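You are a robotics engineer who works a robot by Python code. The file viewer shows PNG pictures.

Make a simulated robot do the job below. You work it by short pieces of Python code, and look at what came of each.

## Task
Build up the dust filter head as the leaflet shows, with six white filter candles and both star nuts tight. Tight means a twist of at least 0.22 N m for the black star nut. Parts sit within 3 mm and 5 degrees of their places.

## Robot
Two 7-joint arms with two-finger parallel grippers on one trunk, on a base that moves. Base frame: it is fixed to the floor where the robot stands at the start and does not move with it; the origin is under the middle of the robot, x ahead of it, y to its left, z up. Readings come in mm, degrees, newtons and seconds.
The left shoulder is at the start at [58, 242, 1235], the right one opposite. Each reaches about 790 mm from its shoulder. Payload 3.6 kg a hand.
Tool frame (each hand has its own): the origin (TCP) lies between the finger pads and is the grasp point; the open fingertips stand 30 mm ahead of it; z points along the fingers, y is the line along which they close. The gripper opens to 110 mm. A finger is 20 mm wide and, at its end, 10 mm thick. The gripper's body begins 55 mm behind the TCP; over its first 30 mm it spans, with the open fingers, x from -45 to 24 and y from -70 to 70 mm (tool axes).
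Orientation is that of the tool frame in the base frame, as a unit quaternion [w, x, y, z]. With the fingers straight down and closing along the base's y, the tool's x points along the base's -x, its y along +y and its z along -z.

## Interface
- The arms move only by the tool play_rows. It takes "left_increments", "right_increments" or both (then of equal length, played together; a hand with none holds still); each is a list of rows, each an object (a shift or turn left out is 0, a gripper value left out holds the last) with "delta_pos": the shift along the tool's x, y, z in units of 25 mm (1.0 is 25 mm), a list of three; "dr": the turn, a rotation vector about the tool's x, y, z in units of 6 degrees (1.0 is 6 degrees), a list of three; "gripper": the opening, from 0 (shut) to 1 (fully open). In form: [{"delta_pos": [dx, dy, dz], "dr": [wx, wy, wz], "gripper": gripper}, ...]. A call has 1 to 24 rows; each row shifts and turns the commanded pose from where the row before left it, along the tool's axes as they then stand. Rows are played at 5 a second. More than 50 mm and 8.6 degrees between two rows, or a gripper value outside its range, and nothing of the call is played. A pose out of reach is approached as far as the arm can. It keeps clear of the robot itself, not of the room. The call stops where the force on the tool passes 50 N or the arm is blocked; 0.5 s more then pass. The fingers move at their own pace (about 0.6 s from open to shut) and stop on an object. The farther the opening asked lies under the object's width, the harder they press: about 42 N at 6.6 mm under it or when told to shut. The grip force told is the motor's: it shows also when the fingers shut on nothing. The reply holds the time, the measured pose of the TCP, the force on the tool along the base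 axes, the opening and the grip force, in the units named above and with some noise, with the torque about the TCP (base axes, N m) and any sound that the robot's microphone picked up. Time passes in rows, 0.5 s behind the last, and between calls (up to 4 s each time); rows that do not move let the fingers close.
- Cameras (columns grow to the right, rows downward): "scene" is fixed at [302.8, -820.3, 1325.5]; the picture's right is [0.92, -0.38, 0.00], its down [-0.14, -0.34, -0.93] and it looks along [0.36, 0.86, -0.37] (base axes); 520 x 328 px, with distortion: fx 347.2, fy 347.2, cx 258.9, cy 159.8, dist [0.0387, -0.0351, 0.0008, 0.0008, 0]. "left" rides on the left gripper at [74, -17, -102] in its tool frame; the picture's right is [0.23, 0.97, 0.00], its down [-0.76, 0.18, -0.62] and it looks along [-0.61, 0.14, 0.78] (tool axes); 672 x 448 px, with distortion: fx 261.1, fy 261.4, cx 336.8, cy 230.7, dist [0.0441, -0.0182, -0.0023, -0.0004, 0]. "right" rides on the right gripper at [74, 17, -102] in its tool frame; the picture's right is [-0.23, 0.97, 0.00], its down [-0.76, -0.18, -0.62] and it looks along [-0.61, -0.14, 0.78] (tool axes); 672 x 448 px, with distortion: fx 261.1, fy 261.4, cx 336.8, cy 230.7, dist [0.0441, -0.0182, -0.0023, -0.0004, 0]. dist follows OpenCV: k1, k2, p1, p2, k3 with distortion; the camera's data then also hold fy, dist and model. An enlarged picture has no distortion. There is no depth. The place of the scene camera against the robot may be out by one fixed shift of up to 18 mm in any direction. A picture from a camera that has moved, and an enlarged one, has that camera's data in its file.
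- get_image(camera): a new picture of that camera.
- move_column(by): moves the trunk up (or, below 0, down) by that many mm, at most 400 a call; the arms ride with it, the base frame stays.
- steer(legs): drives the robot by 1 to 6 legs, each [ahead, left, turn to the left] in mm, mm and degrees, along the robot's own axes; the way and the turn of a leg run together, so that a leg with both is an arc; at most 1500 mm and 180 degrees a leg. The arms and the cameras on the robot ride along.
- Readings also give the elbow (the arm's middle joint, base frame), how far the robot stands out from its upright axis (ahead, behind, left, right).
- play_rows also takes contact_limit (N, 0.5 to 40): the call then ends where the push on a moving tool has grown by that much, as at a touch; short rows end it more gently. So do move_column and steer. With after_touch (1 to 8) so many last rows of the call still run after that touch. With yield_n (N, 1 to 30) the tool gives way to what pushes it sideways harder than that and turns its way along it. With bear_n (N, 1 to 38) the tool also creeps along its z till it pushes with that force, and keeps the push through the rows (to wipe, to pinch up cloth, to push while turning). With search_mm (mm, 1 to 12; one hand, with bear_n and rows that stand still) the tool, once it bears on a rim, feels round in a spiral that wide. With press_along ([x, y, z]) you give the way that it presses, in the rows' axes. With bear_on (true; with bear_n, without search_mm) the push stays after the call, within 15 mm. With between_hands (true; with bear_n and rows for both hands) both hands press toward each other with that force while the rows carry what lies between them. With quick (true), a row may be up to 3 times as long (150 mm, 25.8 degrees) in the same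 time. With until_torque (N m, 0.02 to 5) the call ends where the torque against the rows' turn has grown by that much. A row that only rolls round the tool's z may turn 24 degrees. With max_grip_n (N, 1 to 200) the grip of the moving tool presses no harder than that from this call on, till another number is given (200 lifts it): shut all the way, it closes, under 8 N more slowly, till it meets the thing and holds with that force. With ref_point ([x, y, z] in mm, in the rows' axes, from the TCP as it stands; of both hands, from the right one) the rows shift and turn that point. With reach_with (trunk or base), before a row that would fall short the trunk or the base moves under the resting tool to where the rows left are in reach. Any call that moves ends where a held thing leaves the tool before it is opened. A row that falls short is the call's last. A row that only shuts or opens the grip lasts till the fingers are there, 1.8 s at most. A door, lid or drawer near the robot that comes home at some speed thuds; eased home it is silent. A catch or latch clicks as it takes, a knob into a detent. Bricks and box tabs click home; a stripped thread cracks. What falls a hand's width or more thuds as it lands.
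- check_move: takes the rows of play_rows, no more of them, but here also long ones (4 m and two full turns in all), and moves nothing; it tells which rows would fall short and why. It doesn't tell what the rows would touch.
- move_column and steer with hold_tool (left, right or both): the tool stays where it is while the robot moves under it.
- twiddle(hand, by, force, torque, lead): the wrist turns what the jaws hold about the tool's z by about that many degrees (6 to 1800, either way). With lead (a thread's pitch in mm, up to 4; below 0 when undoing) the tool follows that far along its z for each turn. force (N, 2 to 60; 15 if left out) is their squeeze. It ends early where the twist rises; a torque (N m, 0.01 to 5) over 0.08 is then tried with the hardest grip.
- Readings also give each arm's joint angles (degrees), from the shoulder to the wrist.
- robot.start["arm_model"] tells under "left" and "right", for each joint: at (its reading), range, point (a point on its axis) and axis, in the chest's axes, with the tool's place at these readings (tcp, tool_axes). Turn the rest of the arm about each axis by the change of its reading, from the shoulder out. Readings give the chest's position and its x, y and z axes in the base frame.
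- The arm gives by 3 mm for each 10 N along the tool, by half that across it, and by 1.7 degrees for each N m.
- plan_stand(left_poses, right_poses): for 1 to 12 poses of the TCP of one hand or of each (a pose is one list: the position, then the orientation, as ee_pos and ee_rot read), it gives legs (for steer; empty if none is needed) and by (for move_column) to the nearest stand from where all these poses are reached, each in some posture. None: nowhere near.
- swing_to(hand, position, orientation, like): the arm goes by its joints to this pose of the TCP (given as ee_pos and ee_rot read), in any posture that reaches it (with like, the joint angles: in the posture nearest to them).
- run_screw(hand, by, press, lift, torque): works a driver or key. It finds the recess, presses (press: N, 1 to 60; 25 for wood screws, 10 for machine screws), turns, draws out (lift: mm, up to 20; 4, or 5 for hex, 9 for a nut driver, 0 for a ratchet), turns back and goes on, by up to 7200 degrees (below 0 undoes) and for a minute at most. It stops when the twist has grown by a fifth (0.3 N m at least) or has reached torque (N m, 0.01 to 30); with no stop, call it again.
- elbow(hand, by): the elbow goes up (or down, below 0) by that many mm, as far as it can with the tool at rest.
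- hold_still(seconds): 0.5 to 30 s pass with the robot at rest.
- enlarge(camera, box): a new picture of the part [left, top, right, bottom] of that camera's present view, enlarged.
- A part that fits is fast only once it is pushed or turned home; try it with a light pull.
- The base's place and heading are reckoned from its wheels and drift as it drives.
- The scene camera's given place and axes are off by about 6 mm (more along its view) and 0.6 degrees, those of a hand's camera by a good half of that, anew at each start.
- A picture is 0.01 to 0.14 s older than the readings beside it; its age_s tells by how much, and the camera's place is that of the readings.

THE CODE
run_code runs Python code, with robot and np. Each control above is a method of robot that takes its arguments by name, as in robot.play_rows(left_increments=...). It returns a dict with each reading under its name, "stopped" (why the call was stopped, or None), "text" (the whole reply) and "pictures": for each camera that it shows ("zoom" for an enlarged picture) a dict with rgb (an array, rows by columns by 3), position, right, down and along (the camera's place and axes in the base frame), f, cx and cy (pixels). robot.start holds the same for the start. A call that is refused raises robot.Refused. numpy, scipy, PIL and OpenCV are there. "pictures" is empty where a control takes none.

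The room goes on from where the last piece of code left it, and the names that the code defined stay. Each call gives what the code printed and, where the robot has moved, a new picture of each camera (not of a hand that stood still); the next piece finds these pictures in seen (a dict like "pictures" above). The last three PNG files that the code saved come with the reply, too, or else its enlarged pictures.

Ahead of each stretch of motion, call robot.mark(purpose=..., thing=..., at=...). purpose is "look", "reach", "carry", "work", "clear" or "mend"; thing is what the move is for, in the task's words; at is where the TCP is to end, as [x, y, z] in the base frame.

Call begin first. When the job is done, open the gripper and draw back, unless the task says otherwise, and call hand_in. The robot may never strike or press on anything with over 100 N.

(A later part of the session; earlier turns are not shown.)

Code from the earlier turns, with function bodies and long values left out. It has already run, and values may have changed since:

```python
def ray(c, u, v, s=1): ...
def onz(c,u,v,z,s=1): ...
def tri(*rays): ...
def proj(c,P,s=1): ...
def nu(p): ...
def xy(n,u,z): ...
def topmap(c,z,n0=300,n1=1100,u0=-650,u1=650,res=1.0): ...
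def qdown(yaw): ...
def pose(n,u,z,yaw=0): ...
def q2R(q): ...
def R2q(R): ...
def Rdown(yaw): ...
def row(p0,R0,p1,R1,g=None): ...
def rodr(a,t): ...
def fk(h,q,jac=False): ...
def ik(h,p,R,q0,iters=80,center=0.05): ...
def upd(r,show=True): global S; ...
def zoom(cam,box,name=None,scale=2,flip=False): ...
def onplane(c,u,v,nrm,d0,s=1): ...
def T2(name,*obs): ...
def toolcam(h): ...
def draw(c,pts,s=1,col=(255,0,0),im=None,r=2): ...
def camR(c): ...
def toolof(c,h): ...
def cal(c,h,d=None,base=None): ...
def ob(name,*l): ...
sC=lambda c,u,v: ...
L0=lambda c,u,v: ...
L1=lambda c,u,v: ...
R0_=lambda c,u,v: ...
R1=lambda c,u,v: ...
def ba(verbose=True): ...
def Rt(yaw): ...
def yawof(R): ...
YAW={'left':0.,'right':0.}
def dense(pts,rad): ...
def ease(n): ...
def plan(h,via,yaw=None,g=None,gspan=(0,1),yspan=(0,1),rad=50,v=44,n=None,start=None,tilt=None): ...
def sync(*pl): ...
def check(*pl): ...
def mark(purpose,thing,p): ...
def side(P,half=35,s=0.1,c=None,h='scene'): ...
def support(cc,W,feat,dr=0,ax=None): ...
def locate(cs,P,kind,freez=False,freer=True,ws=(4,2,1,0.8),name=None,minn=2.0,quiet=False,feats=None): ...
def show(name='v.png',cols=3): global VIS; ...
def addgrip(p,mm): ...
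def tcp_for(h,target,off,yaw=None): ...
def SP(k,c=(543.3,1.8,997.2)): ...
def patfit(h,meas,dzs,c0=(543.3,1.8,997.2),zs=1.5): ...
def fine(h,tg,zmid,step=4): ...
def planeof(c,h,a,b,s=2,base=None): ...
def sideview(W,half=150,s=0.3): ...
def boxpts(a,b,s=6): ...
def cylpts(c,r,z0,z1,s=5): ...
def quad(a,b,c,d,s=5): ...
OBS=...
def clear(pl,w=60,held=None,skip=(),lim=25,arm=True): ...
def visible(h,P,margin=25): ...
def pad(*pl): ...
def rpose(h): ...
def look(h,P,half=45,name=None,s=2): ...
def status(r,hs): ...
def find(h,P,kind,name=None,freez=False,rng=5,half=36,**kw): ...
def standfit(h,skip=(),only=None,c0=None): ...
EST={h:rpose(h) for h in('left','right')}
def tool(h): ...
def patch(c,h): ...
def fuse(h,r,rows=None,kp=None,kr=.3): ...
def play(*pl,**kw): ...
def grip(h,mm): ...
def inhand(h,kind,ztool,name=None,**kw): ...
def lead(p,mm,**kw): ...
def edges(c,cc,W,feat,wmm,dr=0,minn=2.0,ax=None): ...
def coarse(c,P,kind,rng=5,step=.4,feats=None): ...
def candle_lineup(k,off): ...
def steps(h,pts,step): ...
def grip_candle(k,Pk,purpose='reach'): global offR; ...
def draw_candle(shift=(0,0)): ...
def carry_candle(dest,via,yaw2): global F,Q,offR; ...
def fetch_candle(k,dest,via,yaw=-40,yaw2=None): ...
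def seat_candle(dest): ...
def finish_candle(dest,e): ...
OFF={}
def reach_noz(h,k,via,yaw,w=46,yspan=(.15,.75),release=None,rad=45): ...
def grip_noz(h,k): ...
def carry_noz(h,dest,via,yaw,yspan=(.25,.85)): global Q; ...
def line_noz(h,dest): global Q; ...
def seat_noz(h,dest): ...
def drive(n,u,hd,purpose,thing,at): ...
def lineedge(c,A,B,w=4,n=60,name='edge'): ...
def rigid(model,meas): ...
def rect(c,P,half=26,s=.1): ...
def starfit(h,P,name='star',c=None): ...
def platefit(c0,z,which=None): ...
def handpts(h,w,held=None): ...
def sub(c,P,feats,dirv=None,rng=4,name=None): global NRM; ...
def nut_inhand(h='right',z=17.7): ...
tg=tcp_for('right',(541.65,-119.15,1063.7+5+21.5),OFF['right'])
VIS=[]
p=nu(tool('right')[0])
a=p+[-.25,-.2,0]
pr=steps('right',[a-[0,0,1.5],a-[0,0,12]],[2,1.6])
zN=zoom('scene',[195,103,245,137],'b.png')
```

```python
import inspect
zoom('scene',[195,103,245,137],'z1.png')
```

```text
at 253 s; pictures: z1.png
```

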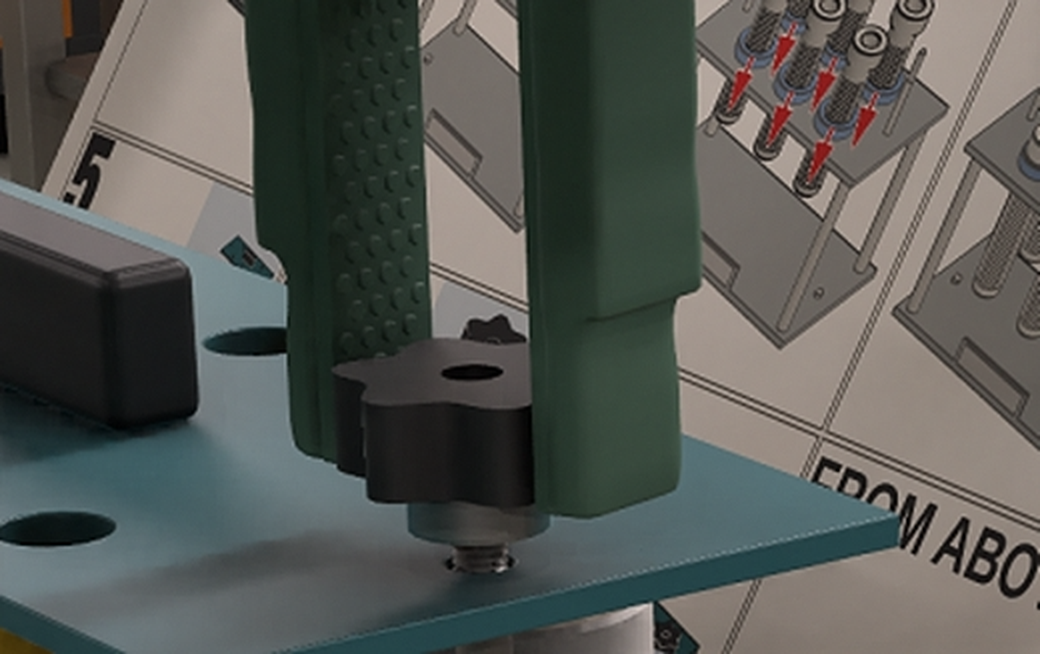

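```python
print({k:v for k,v in OBS.items() if 'hand' in k or 'plate' in k})
mark('work','black star nut',xy(542.7,-118.6,1085))
r=upd(robot.twiddle(hand='right',by=1800,force=15,torque=0.33,lead=1.25))
zoom('scene',[195,103,245,137],'z1.png')
```

```text
{'plateOn': array([[ 481.  , -137.  , 1041.  ],
       [ 481.  , -137.  , 1046.  ],
       [ 481.  , -131.04, 1041.  ],
       ...,
       [ 549.  ,   34.  , 1060.4 ],
       [ 549.  ,   34.  , 1065.2 ],
       [ 549.  ,   34.  , 1070.  ]], shape=(2320, 3))}
clock: 314.9
left_ee_pos: [333.4, 446.6, 1168.3]
left_ee_rot: [-0.001, 0.802, -0.597, 0.002]
left_contact_force: [1.0, -0.2, 0.3]
left_mean force: [-0.01, -0.17, 0.28]
left_moment: [0.01, 0.01, -0.03]
left_grip_width: 33.5
left_gripper_force: 0.0
left_joint angles: [130.0, 66.5, -103.9, 121.9, -111.0, 120.6, -96.0]
left_elbow: [51.7, 511.1, 1311.5]
right_ee_pos: [551.1, 42.8, 1086.9]
right_ee_rot: [0.002, -0.704, 0.71, -0.001]
right_contact_force: [0.6, -0.3, -0.1]
right_mean force: [-0.15, 0.45, -0.42]
right_moment: [0.04, 0.0, 0.02]
right_grip_width: 55.3
right_gripper_force: 0.0
right_joint angles: [82.9, 41.7, -65.4, 138.5, -137.6, 138.0, 169.8]
right_elbow: [712.7, -179.4, 1188.0]
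trunk travel left (down, up): [-348.0, 415.0]
robot x, y, heading: [209.7, -18.6, 36.4]
stands out: [434.0, 322.0, 586.0, 501.0]
chest position: [242.1, 7.0, 1234.5]
chest axes: [[0.7987, 0.5919, -0.1084], [-0.5954, 0.8034, -0.0001], [0.087, 0.0646, 0.9941]]
fingers rolled: 1200.0
strokes: 7
at 315 s; pictures: scene, right, z1.png
```

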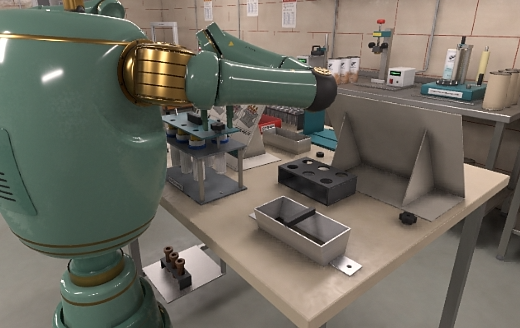

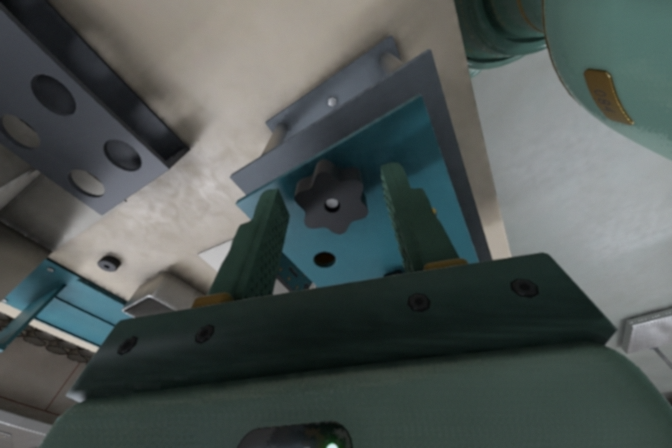

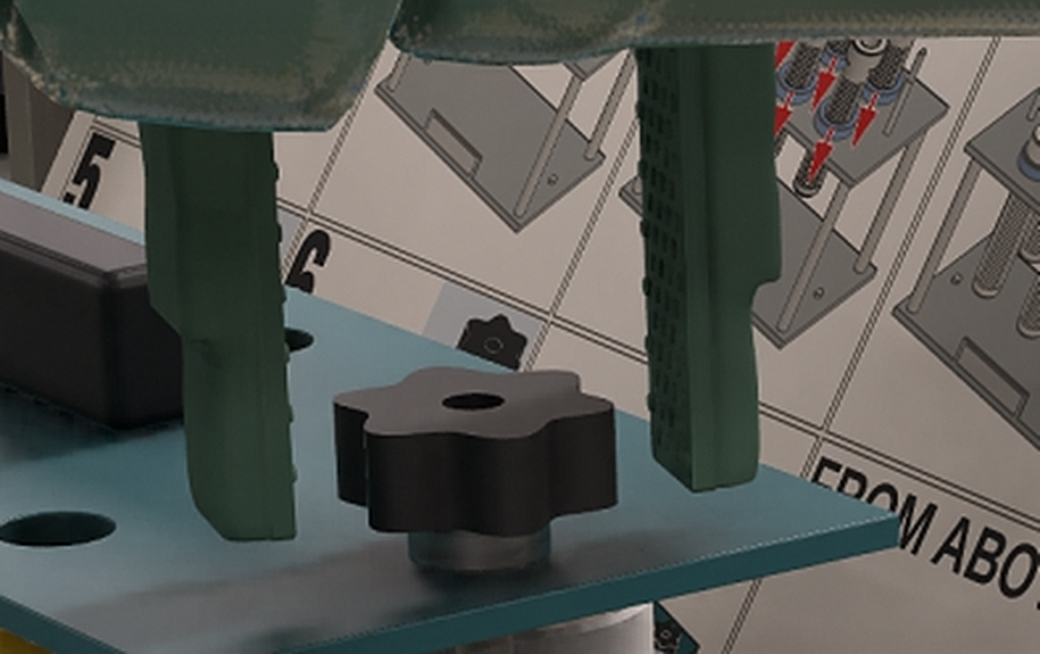

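```python
print(r['stopped']); print({k:v for k,v in r.items() if k not in ('pictures','text') and not k.startswith(('left','right'))})
fuse('right',r); print(nu(EST['right'][0]), yawof(EST['right'][1]))
zoom('scene',[208,118,228,136],'z1.png')
```

```text
None
{'stopped': None, 'clock': 314.9, 'trunk travel left (down, up)': [-348.0, 415.0], 'robot x, y, heading': [209.7, -18.6, 36.4], 'stands out': [434.0, 322.0, 586.0, 501.0], 'chest position': [242.1, 7.0, 1234.5], 'chest axes': [[0.7987, 0.5919, -0.1084], [-0.5954, 0.8034, -0.0001], [0.087, 0.0646, 0.9941]], 'fingers rolled': 1200.0, 'strokes': 7}
[ 540.31 -119.21 1086.73] 72.68041507103317
at 315 s; pictures: z1.png
```

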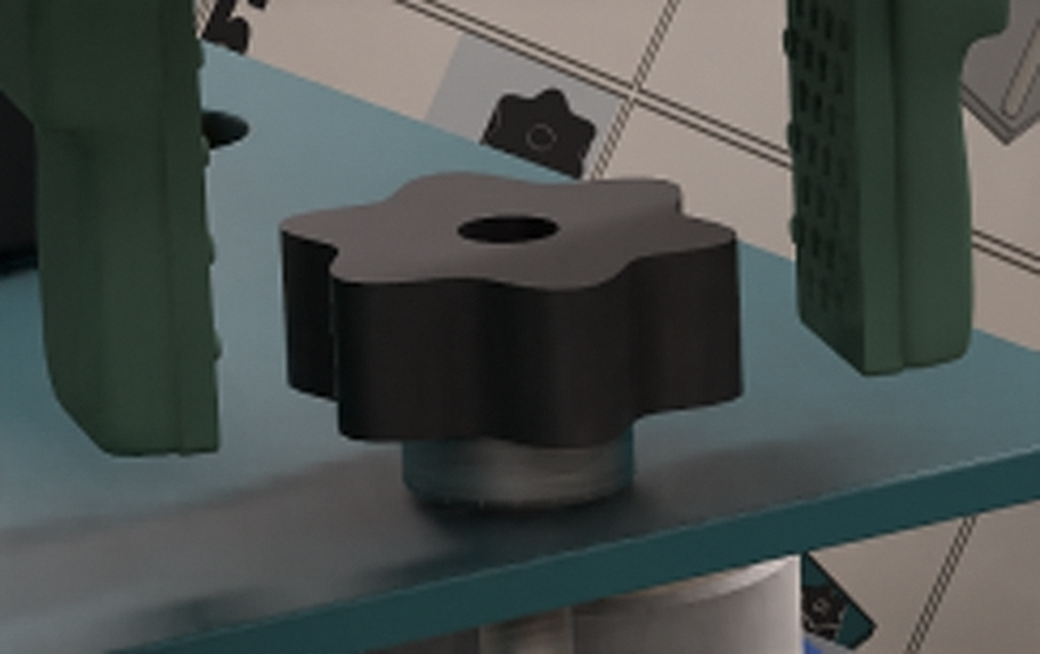

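```python
mark('work','black star nut',xy(542,-118.8,1085))
r=upd(robot.twiddle(hand='right',by=1080,force=15,torque=0.33,lead=1.25))
print(r['stopped'])
zoom('scene',[195,103,245,137],'z1.png')
```

```text
clock: 381.2
left_ee_pos: [333.4, 446.5, 1168.4]
left_ee_rot: [-0.001, 0.802, -0.597, 0.002]
left_contact_force: [-0.4, -0.4, -0.6]
left_mean force: [-0.02, -0.12, -0.07]
left_moment: [0.01, 0.0, 0.0]
left_grip_width: 33.5
left_gripper_force: 0.1
left_joint angles: [130.0, 66.5, -103.9, 121.9, -111.0, 120.6, -96.0]
left_elbow: [51.7, 511.1, 1311.5]
right_ee_pos: [553.0, 43.7, 1086.2]
right_ee_rot: [-0.002, 0.902, 0.432, 0.003]
right_contact_force: [0.2, 0.4, 0.1]
right_mean force: [-0.24, -0.24, 0.32]
right_moment: [-0.02, -0.02, 0.01]
right_grip_width: 55.7
right_gripper_force: 0.0
right_joint angles: [100.8, 45.4, -84.7, 138.6, -119.5, 114.1, 41.4]
right_elbow: [714.7, -198.2, 1255.4]
trunk travel left (down, up): [-348.0, 415.0]
robot x, y, heading: [209.7, -18.6, 36.4]
stands out: [434.0, 322.0, 586.0, 508.0]
chest position: [242.1, 6.9, 1234.5]
chest axes: [[0.7987, 0.5919, -0.1083], [-0.5954, 0.8034, -0.0001], [0.087, 0.0645, 0.9941]]
fingers rolled: 756.0
strokes: 7
stopped: the twist at the wrist rose to the torque asked for
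the twist at the wrist rose to the torque asked for
at 381 s; pictures: scene, right, z1.png
```

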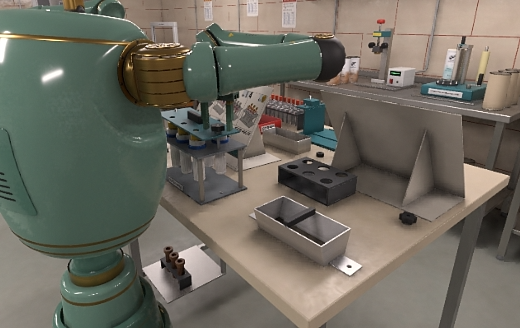

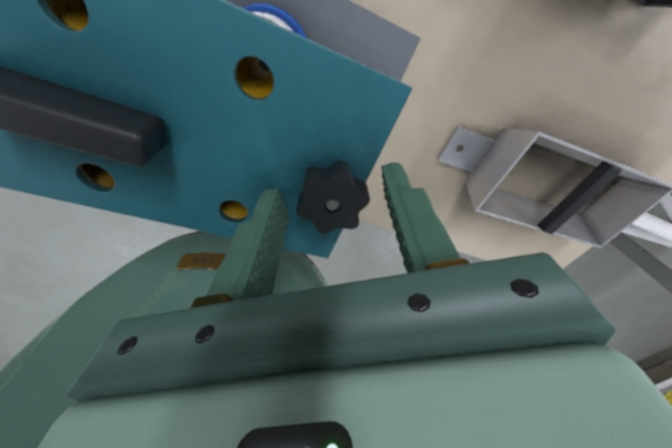

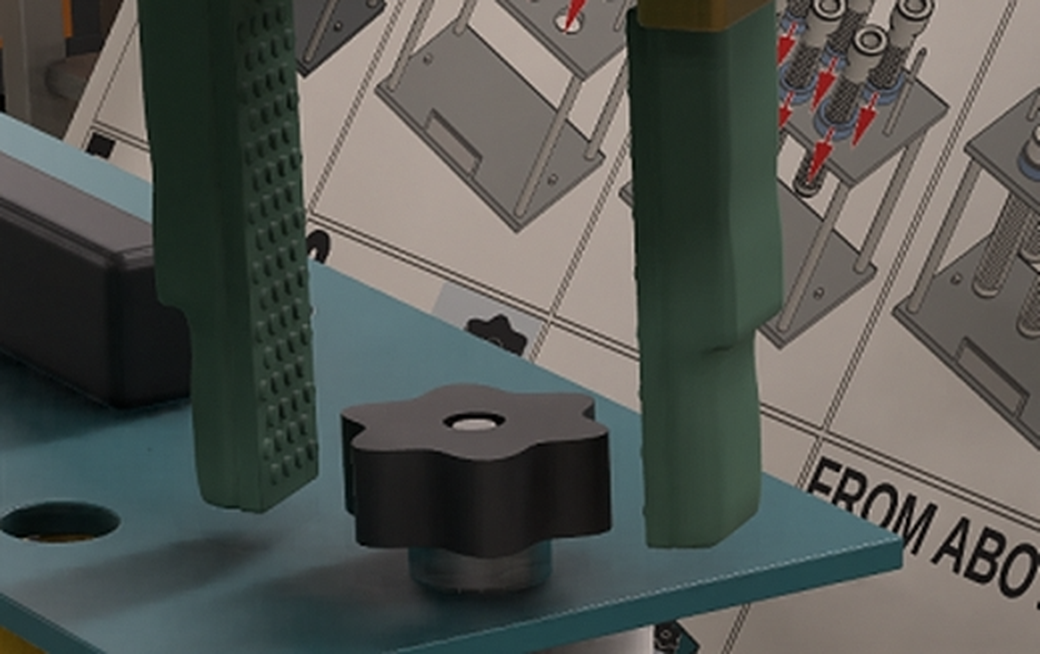

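```python
fuse('right',r); print(nu(EST['right'][0]), yawof(EST['right'][1]))
zoom('scene',[155,90,255,160],'z1.png')
zoom('scene',[160,100,210,137],'z2.png')
zoom('scene',[195,118,245,155],'z3.png')
```

```text
[ 542.1  -118.57 1085.51] -145.74447412855108
at 381 s; pictures: z1.png, z2.png, z3.png
```

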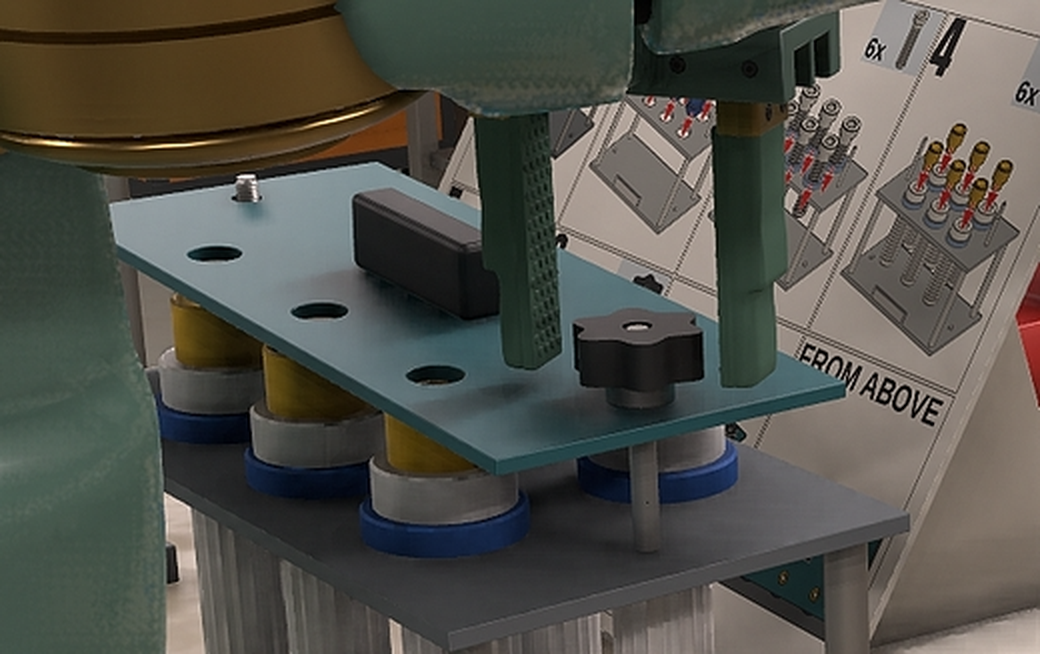

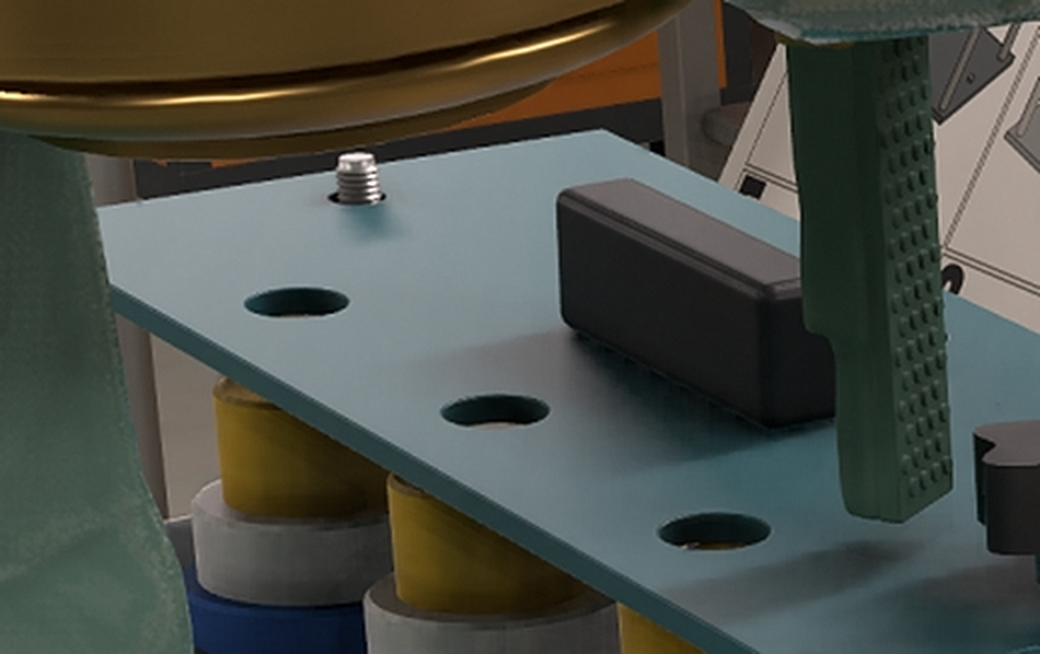

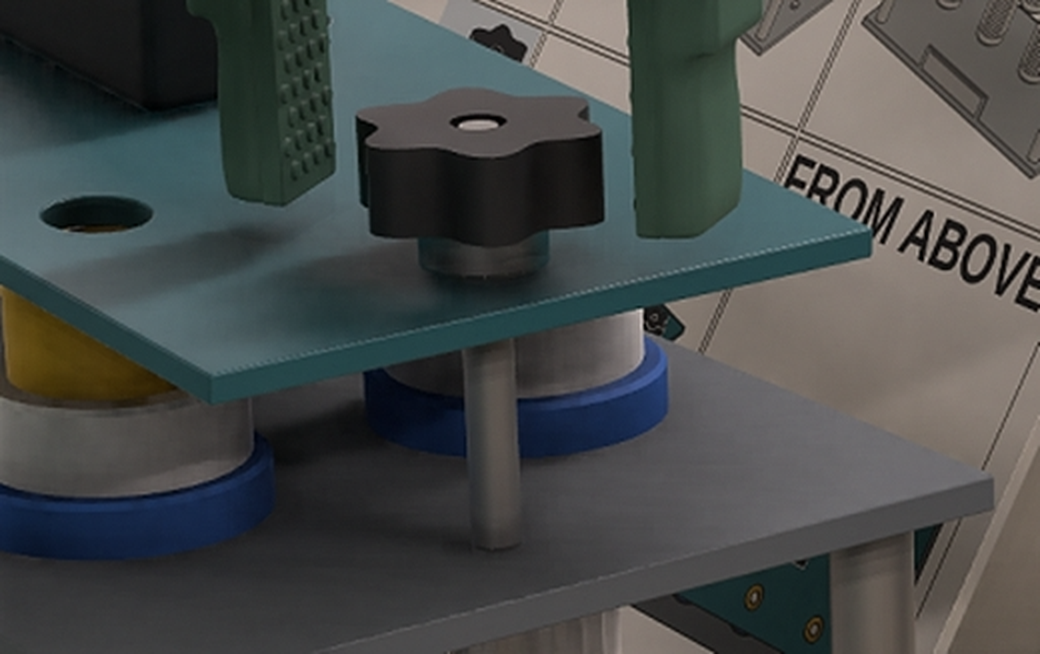

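```python
YAW['right']=yawof(EST['right'][1])
VIS.clear()
Q=find('right',(542,-118.6,1064.7),'nut',half=30)
print(Q)
lob,x=starfit('right',Q); show()
print(YAW['right'],(YAW['right']-lob)%60)
print([ (j['range']) for j in robot.start['arm_model']['right']['joints']] if 'joints' in robot.start['arm_model']['right'] else robot.start['arm_model']['right'])
def roll(deg,step=24):
    n=int(np.ceil(abs(deg)/step)); return [{'dr':[0,0,deg/n/6]} for _ in range(n)]
print(robot.check_move(right_increments=roll(-192))['text'])
```

```text
nut: [ 539.94 -119.49 1064.7 ] dr [0.06] pts 70 inl 63 med 0.03
[ 539.94 -119.49 1064.7 ]
star shift [0.04 0.06] lobe at 3.3 r [17.67  2.47]
-145.74447412855108 30.96244019416119
{'at': [119.36, 34.1, -79.37, 120.58, -104.05, 123.76, -132.32], 'range': [[-66.0, 170.0], [-23.0, 147.0], [-147.0, 147.0], [2.0, 144.0], [-164.0, 164.0], [-164.0, 164.0], [-172.0, 172.0]], 'point': [[19.4, -173.7, 0.2], [19.4, -241.7, 0.2], [86.9, -294.2, 38.3], [255.9, -392.9, 139.6], [276.9, -304.0, 171.3], [270.6, -110.9, 203.5], [276.5, -110.9, 148.8]], 'axis': [[0.0, -1.0, 0.0], [0.4907, 0.0, -0.8713], [0.7215, -0.5606, 0.4064], [-0.5724, -0.1527, 0.8056], [-0.0317, 0.9859, 0.1644], [-0.5838, 0.5828, -0.5653], [0.1063, 0.0003, -0.9943]], 'slides': [False, False, False, False, False, False, False], 'tcp': [290.8, -110.9, 14.6], 'tool_axes': [[-0.9943, -0.0005, -0.1063], [-0.0006, 1.0, 0.0002], [0.1063, 0.0003, -0.9943]]}
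every row is in reach
at 381 s; pictures: scene, v.png
```

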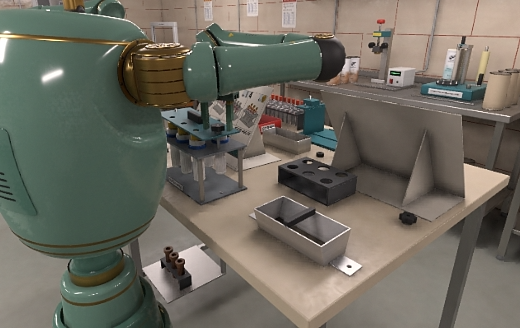

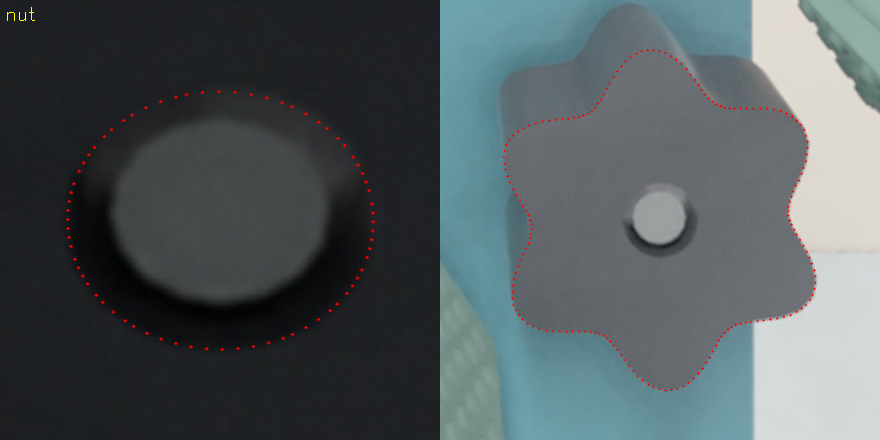

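```python
VIS.clear()
for i in range(2): off=nut_inhand('right',z=20)
print(OFF['right'])
```

```text
star shift [0.04 0.05] lobe at 3.2 r [17.56  2.44]
nut top [ 540.43 -119.29 1065.49] offset [-1.91 -0.34 20.  ]
star shift [0.04 0.04] lobe at 3.2 r [17.56  2.44]
nut top [ 540.43 -119.29 1065.5 ] offset [-1.91 -0.34 19.99]
[ 0.62 -0.22 17.71]
at 381 s; pictures: 714_zoom.png, 715_zoom.png
```

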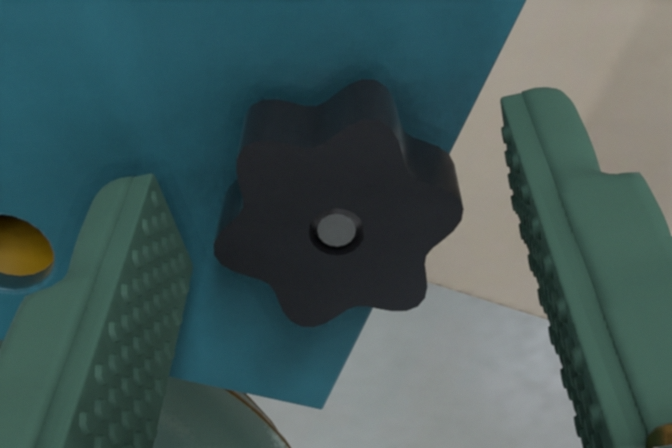

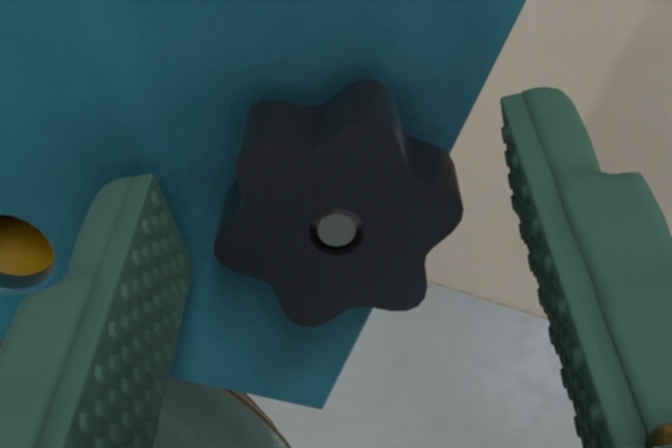

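```python
def rollplay(rows,dyaw,**kw):
    r=upd(robot.play_rows(right_increments=rows,**kw),False)
    fuse('right',r,None); y=yawof(EST['right'][1]); t=YAW['right']+dyaw
    YAW['right']=y+360*np.round((t-y)/360); status(r,['right']); return r
mark('mend','black star nut',xy(541,-119,1085.5))
rows=[{'delta_pos':[-1.4/25,-0.2/25,-0.02],'dr':[0,0,7/6],'gripper':48/110}]+roll(84)+[{'dr':[0,0,0]},{'gripper':0}]
print(robot.check_move(right_increments=rows+roll(-288))['text'])
r=rollplay(rows,-91,max_grip_n=200)
if 34<r['right_grip_width']<38 and not r['stopped']:
    r=rollplay(roll(-24,12)+roll(-264),288)
zoom('scene',[155,90,255,160],'z1.png')
zoom('scene',[160,100,210,137],'z2.png')
zoom('scene',[195,103,245,137],'z3.png')
```

```text
every row is in reach
right: tcp [ 541.01 -118.97 1085.53] yaw 122.72 tilt [0.51 0.02] F [1.0, 2.6, 0.6] M [0.04, -0.05, 0.03] w 35.9 gf 42.0 q [89.5, 43.8, -72.7, 138.8, -129.6, 127.6, 126.3] elbow [ 629. -387. 1211.]
t 383.2 stopped: None chest [ 233.73  -63.51 1234.5 ] []
right: tcp [ 540.29 -118.65 1085.69] yaw 51.17 tilt [ 0.01 -0.3 ] F [4.2, 0.5, 5.1] M [-0.02, 0.08, -0.07] w 35.9 gf 42.0 q [118.3, 44.8, -102.6, 138.6, -106.7, 96.4, -149.7] elbow [ 612. -396. 1315.]
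t 386.4 stopped: None chest [ 234.01  -63.6  1234.5 ] []
at 386 s; pictures: scene, right, z1.png, z2.png, z3.png
```

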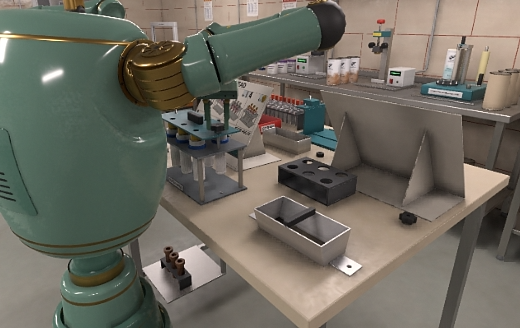

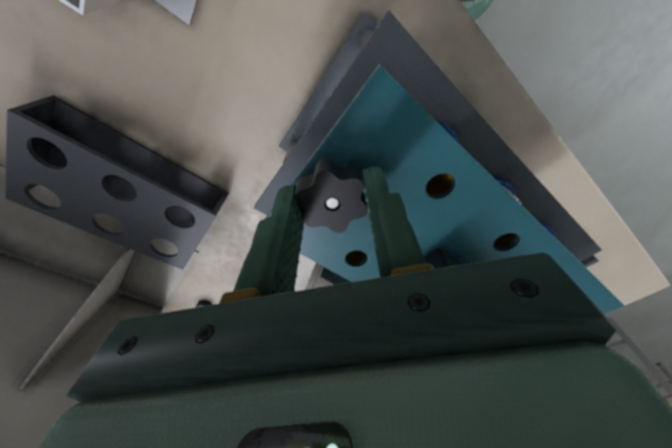

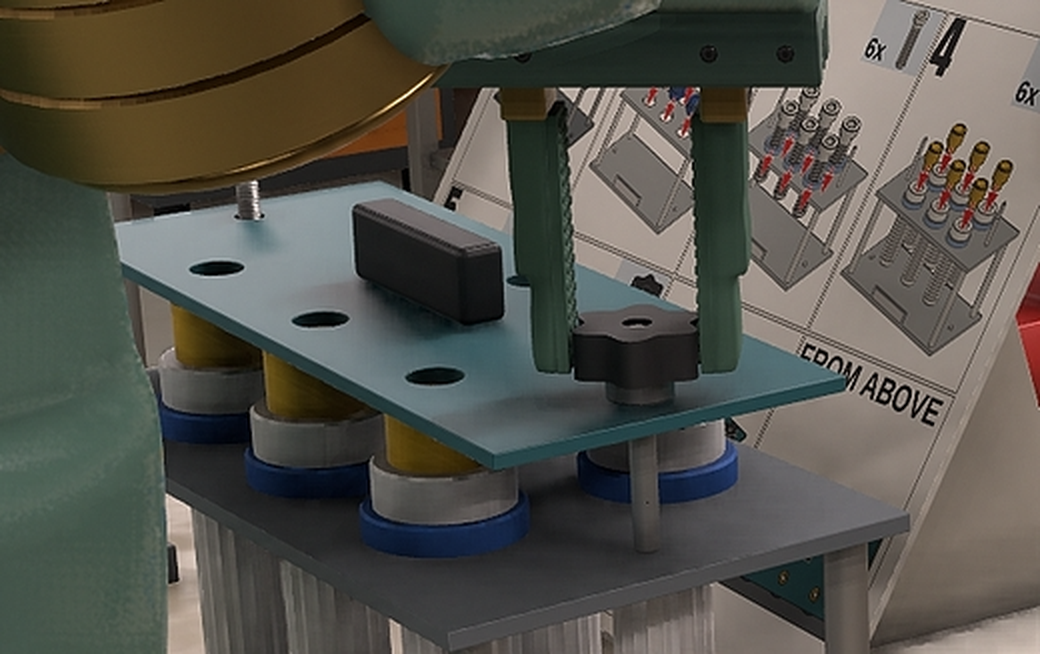

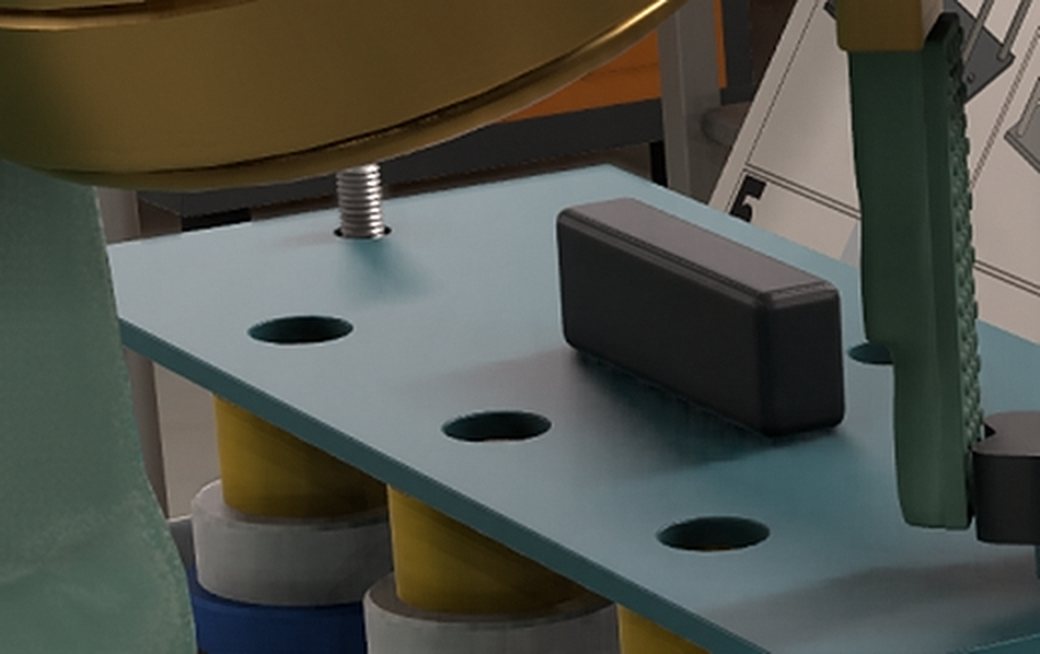

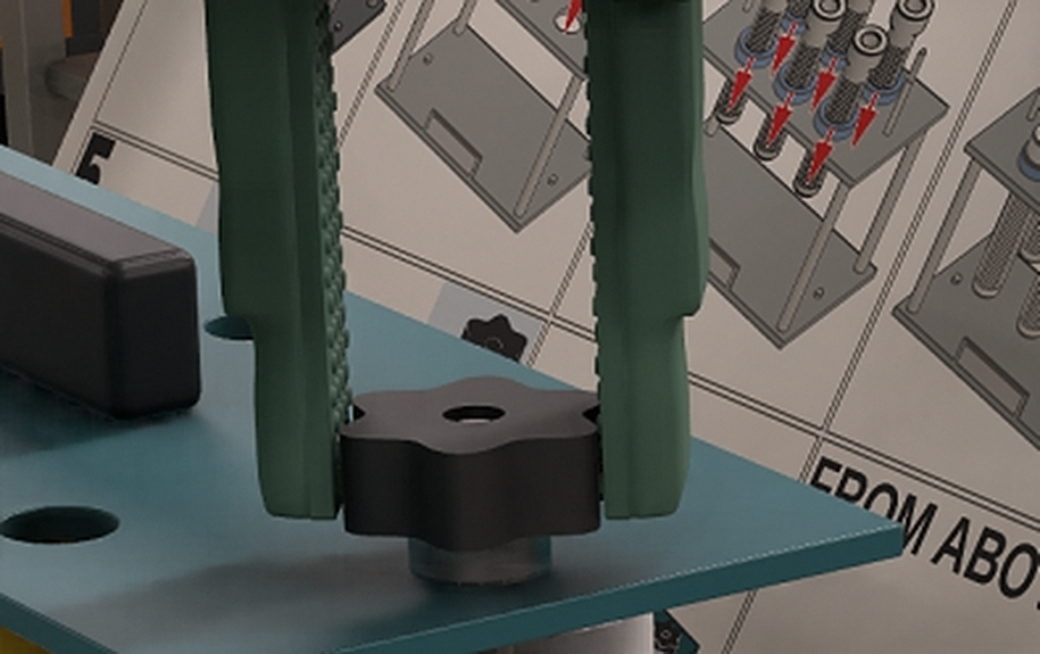

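```python
mark('mend','black star nut',xy(541,-119,1086))
rows=[{'gripper':48/110},{'dr':[0,0,0]}]+roll(300)+[{'dr':[0,0,0]},{'gripper':0}]
print(robot.check_move(right_increments=rows)['text'])
r=rollplay(rows,-300)
if 34<r['right_grip_width']<38 and not r['stopped']:
    r=rollplay(roll(-252),252)
zoom('scene',[155,90,255,160],'z1.png')
zoom('scene',[160,100,210,137],'z2.png')
zoom('scene',[195,103,245,137],'z3.png')
```

```text
every row is in reach
right: tcp [ 540.98 -120.25 1085.66] yaw 110.86 tilt [ 0.6  -0.06] F [1.2, 1.9, 2.1] M [0.09, -0.05, -0.01] w 35.9 gf 42.2 q [86.3, 43.1, -69.3, 138.9, -133.1, 132.0, 135.6] elbow [ 627. -383. 1202.]
t 391.6 stopped: None chest [ 233.98  -63.38 1234.5 ] []
right: tcp [ 540.99 -118.16 1086.27] yaw 2.79 tilt [-0.15 -0.31] F [1.5, 4.1, 2.0] M [-0.05, 0.0, -0.05] w 35.9 gf 41.9 q [114.2, 45.2, -98.3, 138.7, -109.6, 100.7, -102.4] elbow [ 616. -397. 1300.]
t 394.4 stopped: None chest [ 232.56  -62.53 1234.4 ] []
at 394 s; pictures: scene, right, z1.png, z2.png, z3.png
```

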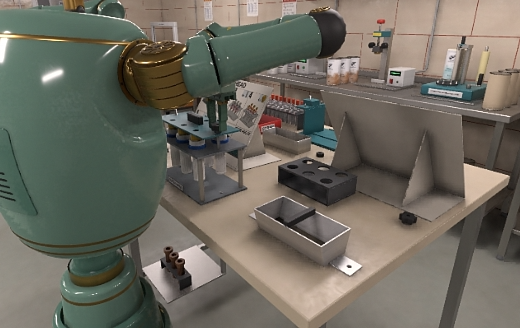

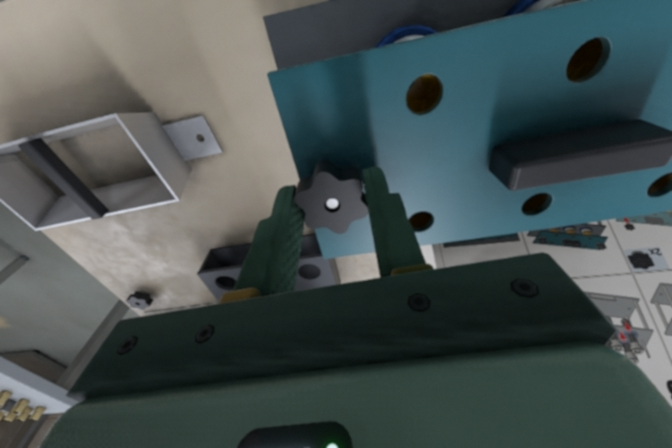

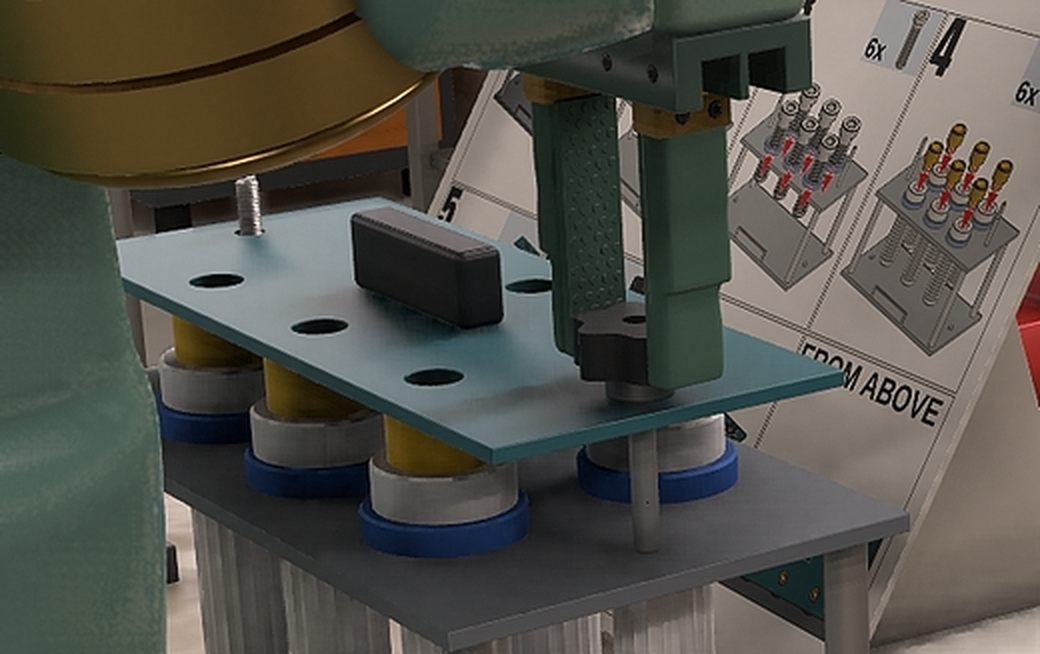

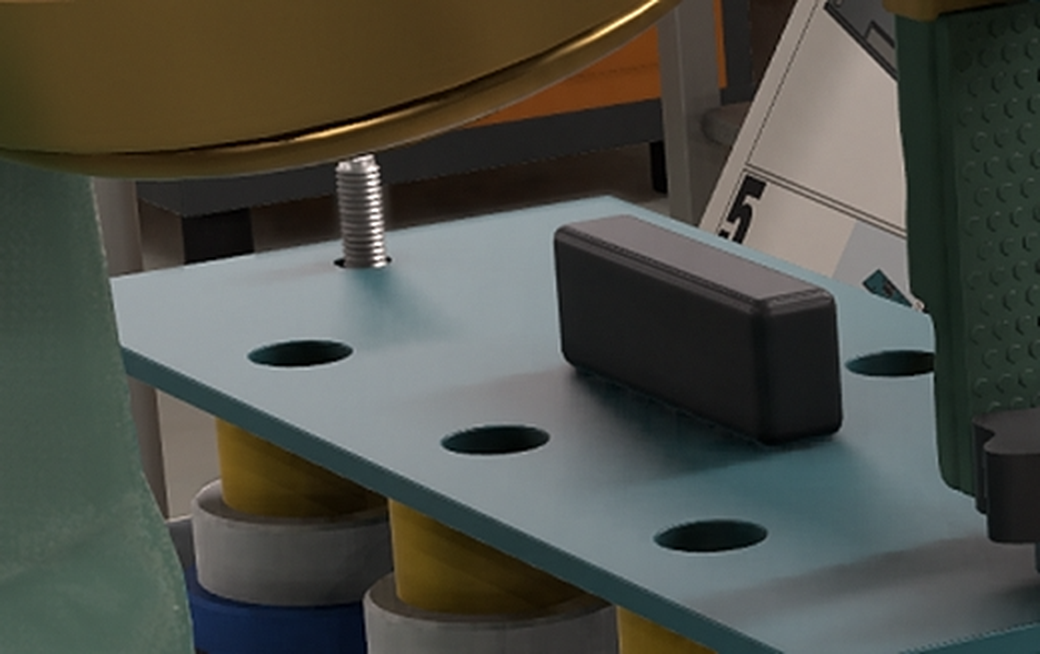

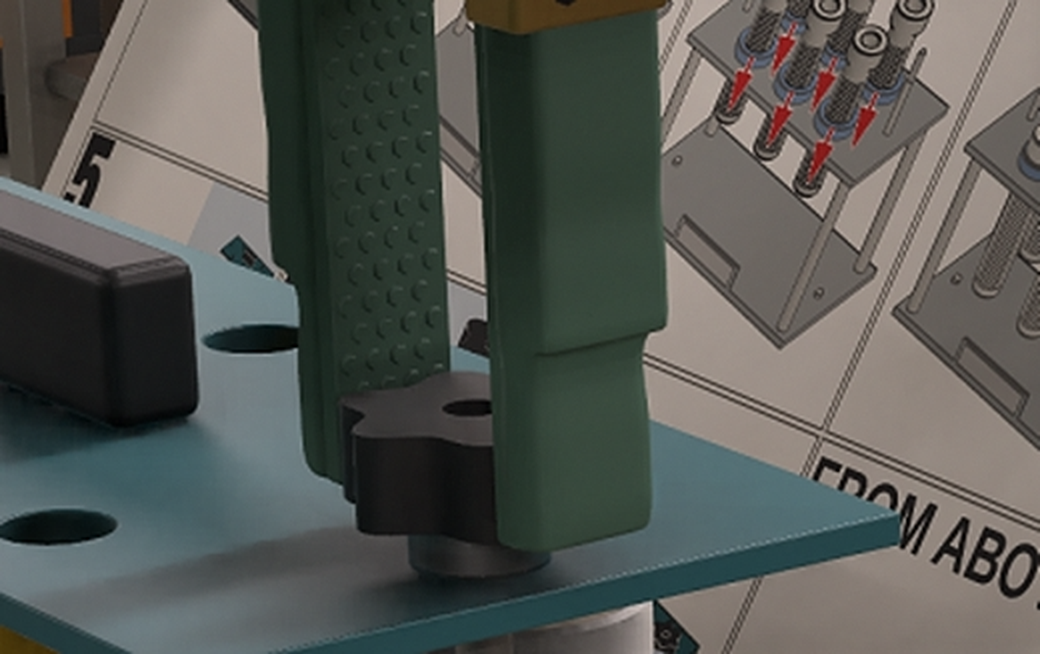

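```python
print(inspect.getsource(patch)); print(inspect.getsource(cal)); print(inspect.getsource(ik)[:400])
VIS.clear()
P=(810,-542,879)
c=look('right',P,45,'z1.png')
try:
    Q2=find('right',P,'nut',half=30,rng=12); print(Q2)
    lob2,x=starfit('right',Q2)
except Exception as e: print(e)
zoom('scene',[390,205,426,230],'z2.png')
show()
```

```text
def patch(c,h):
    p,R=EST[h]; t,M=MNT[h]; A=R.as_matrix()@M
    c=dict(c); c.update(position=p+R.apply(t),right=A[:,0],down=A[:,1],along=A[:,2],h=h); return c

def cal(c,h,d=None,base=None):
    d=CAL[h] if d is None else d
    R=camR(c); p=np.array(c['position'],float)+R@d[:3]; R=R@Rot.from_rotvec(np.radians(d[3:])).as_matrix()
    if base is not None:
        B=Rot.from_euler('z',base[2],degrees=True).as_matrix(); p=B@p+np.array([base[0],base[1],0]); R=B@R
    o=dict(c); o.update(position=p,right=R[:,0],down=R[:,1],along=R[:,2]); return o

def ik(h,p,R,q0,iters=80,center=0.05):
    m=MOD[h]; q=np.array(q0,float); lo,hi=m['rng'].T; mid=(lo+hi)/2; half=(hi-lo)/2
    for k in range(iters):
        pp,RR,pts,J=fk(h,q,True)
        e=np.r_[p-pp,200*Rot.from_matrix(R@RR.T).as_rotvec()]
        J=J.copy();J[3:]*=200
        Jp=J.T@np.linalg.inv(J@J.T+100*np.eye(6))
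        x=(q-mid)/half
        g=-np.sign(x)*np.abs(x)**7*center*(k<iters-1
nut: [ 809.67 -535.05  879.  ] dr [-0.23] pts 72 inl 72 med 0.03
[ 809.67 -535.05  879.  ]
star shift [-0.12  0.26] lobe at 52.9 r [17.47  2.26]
at 394 s; pictures: z1.png, z2.png, v.png
```

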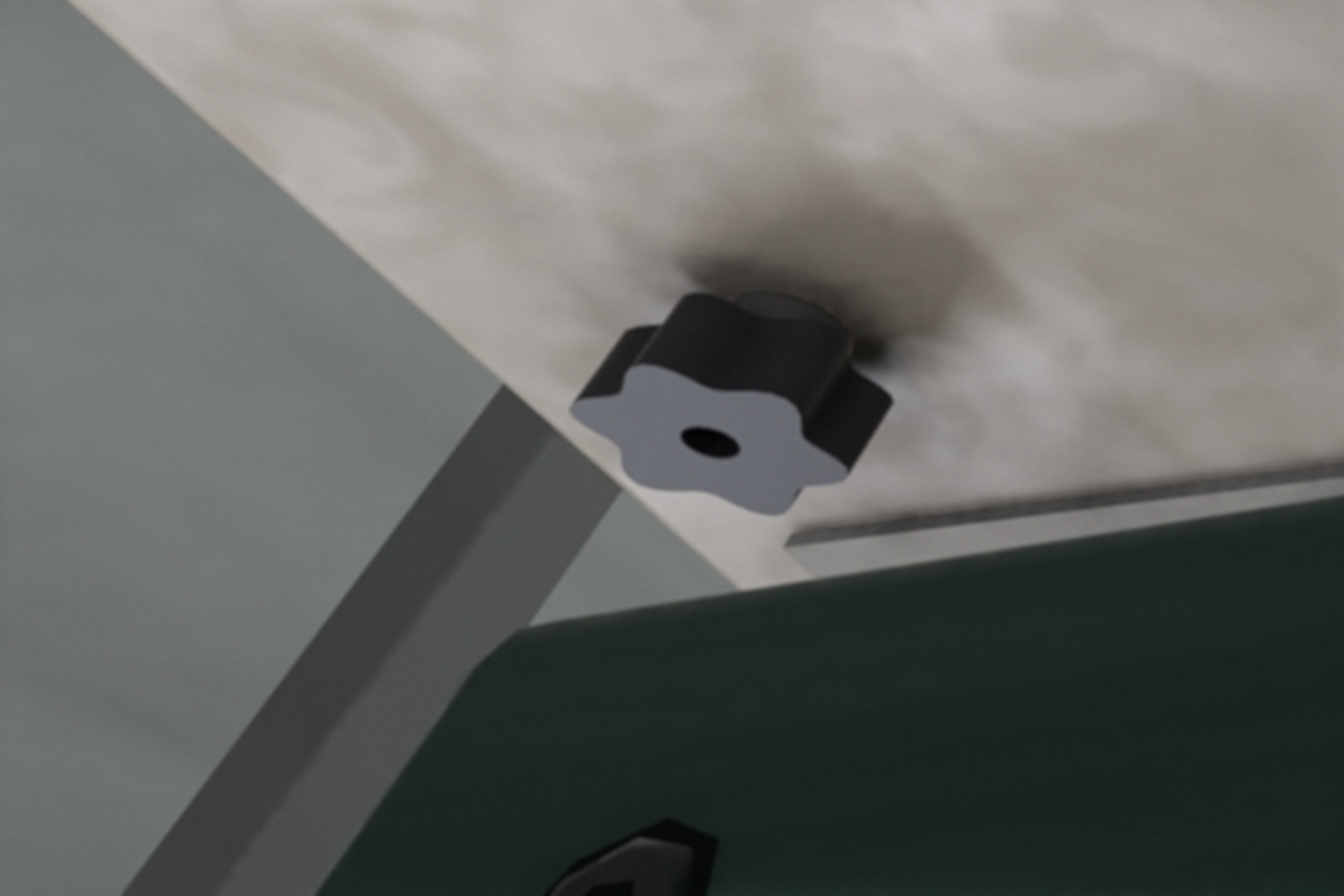

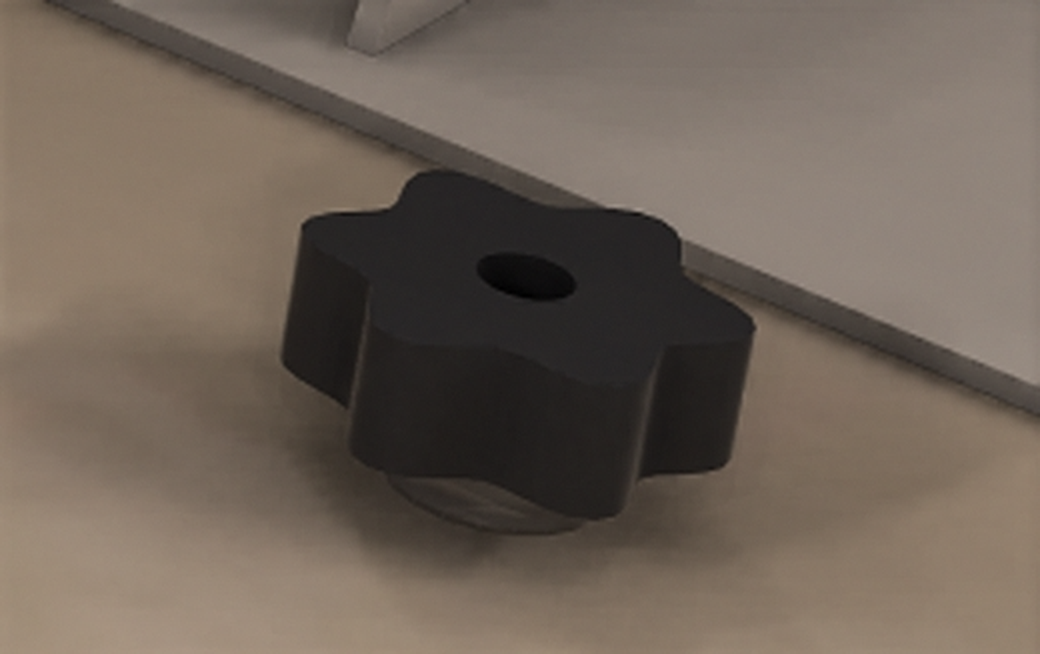

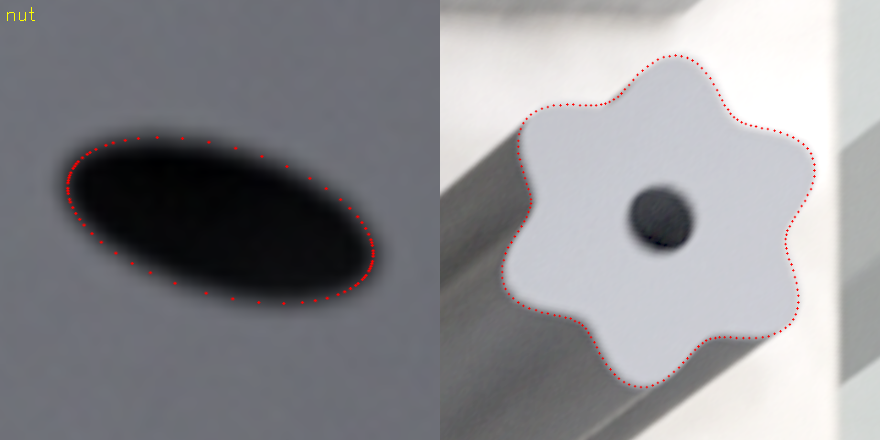

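```python
OBS.pop('nut2',None); print(list(OBS))
p0=nu(EST['right'][0])
for yw in (-7,-67):
    pl=plan('right',[(p0[0],p0[1],1150),(770,-500,1080),(811,-539,985),(811,-539,930)],yaw=yw,yspan=(.1,.85),rad=70)
    check(pl); clear(pl,50)
    pl2=plan('right',[(p0[0],p0[1],1150),(770,-500,1080),(811,-539,985),(811,-539,896)],yaw=yw,yspan=(.1,.8),rad=70)
    check(pl2); clear(pl2,50)
```

```text
['leaflet', 'leaflet2', 'stand', 'studR', 'studL', 'legs', 'rack', 'hopper', 'bin', 'sFR', 'sFM', 'sFL', 'sBR', 'sBM', 'sBL', 'cBL', 'cFL', 'cFM', 'cBM', 'cFR', 'cBR', 'nFL', 'nBM', 'nFM', 'nFR', 'nBR', 'nBL', 'plateOn']
17 rows: right hand would fall short: row 10, 11, 12, 13 (row 10: joint 3, 7 at its end (1 is at the shoulder); short by 37.0 mm and 1.0 degrees; another posture of the arm reaches the last pose; with reach_with the robot looks for a place from which the rows are in reach)
right clearance {'studR': (19.0, 1), 'nFR': (21.6, 1), 'nBR': (23.2, 1), 'plateOn': (12.2, 1)} q [ 104.   71. -128.   58.  -92.   77. -172.]
18 rows: right hand would fall short: row 10, 11, 12, 13 (row 10: joint 3, 7 at its end (1 is at the shoulder); short by 31.0 mm and 0.0 degrees; another posture of the arm reaches the last pose; with reach_with the robot looks for a place from which the rows are in reach)
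right clearance {'studR': (19.0, 1), 'nFR': (21.6, 1), 'nBR': (23.1, 1), 'plateOn': (12.2, 1)} q [  92.   70. -120.   54.  -90.   74. -172.]
17 rows: every row is in reach
right clearance {'studR': (19.0, 1), 'nFR': (21.6, 1), 'nBR': (23.2, 1), 'plateOn': (12.2, 1)} q [  88.   74. -104.   57. -104.   84. -135.]
18 rows: every row is in reach
right clearance {'studR': (19.0, 1), 'nFR': (21.6, 1), 'nBR': (23.1, 1), 'plateOn': (12.2, 1)} q [  82.   71. -103.   53. -100.   79. -135.]
at 394 s; pictures: scene
```

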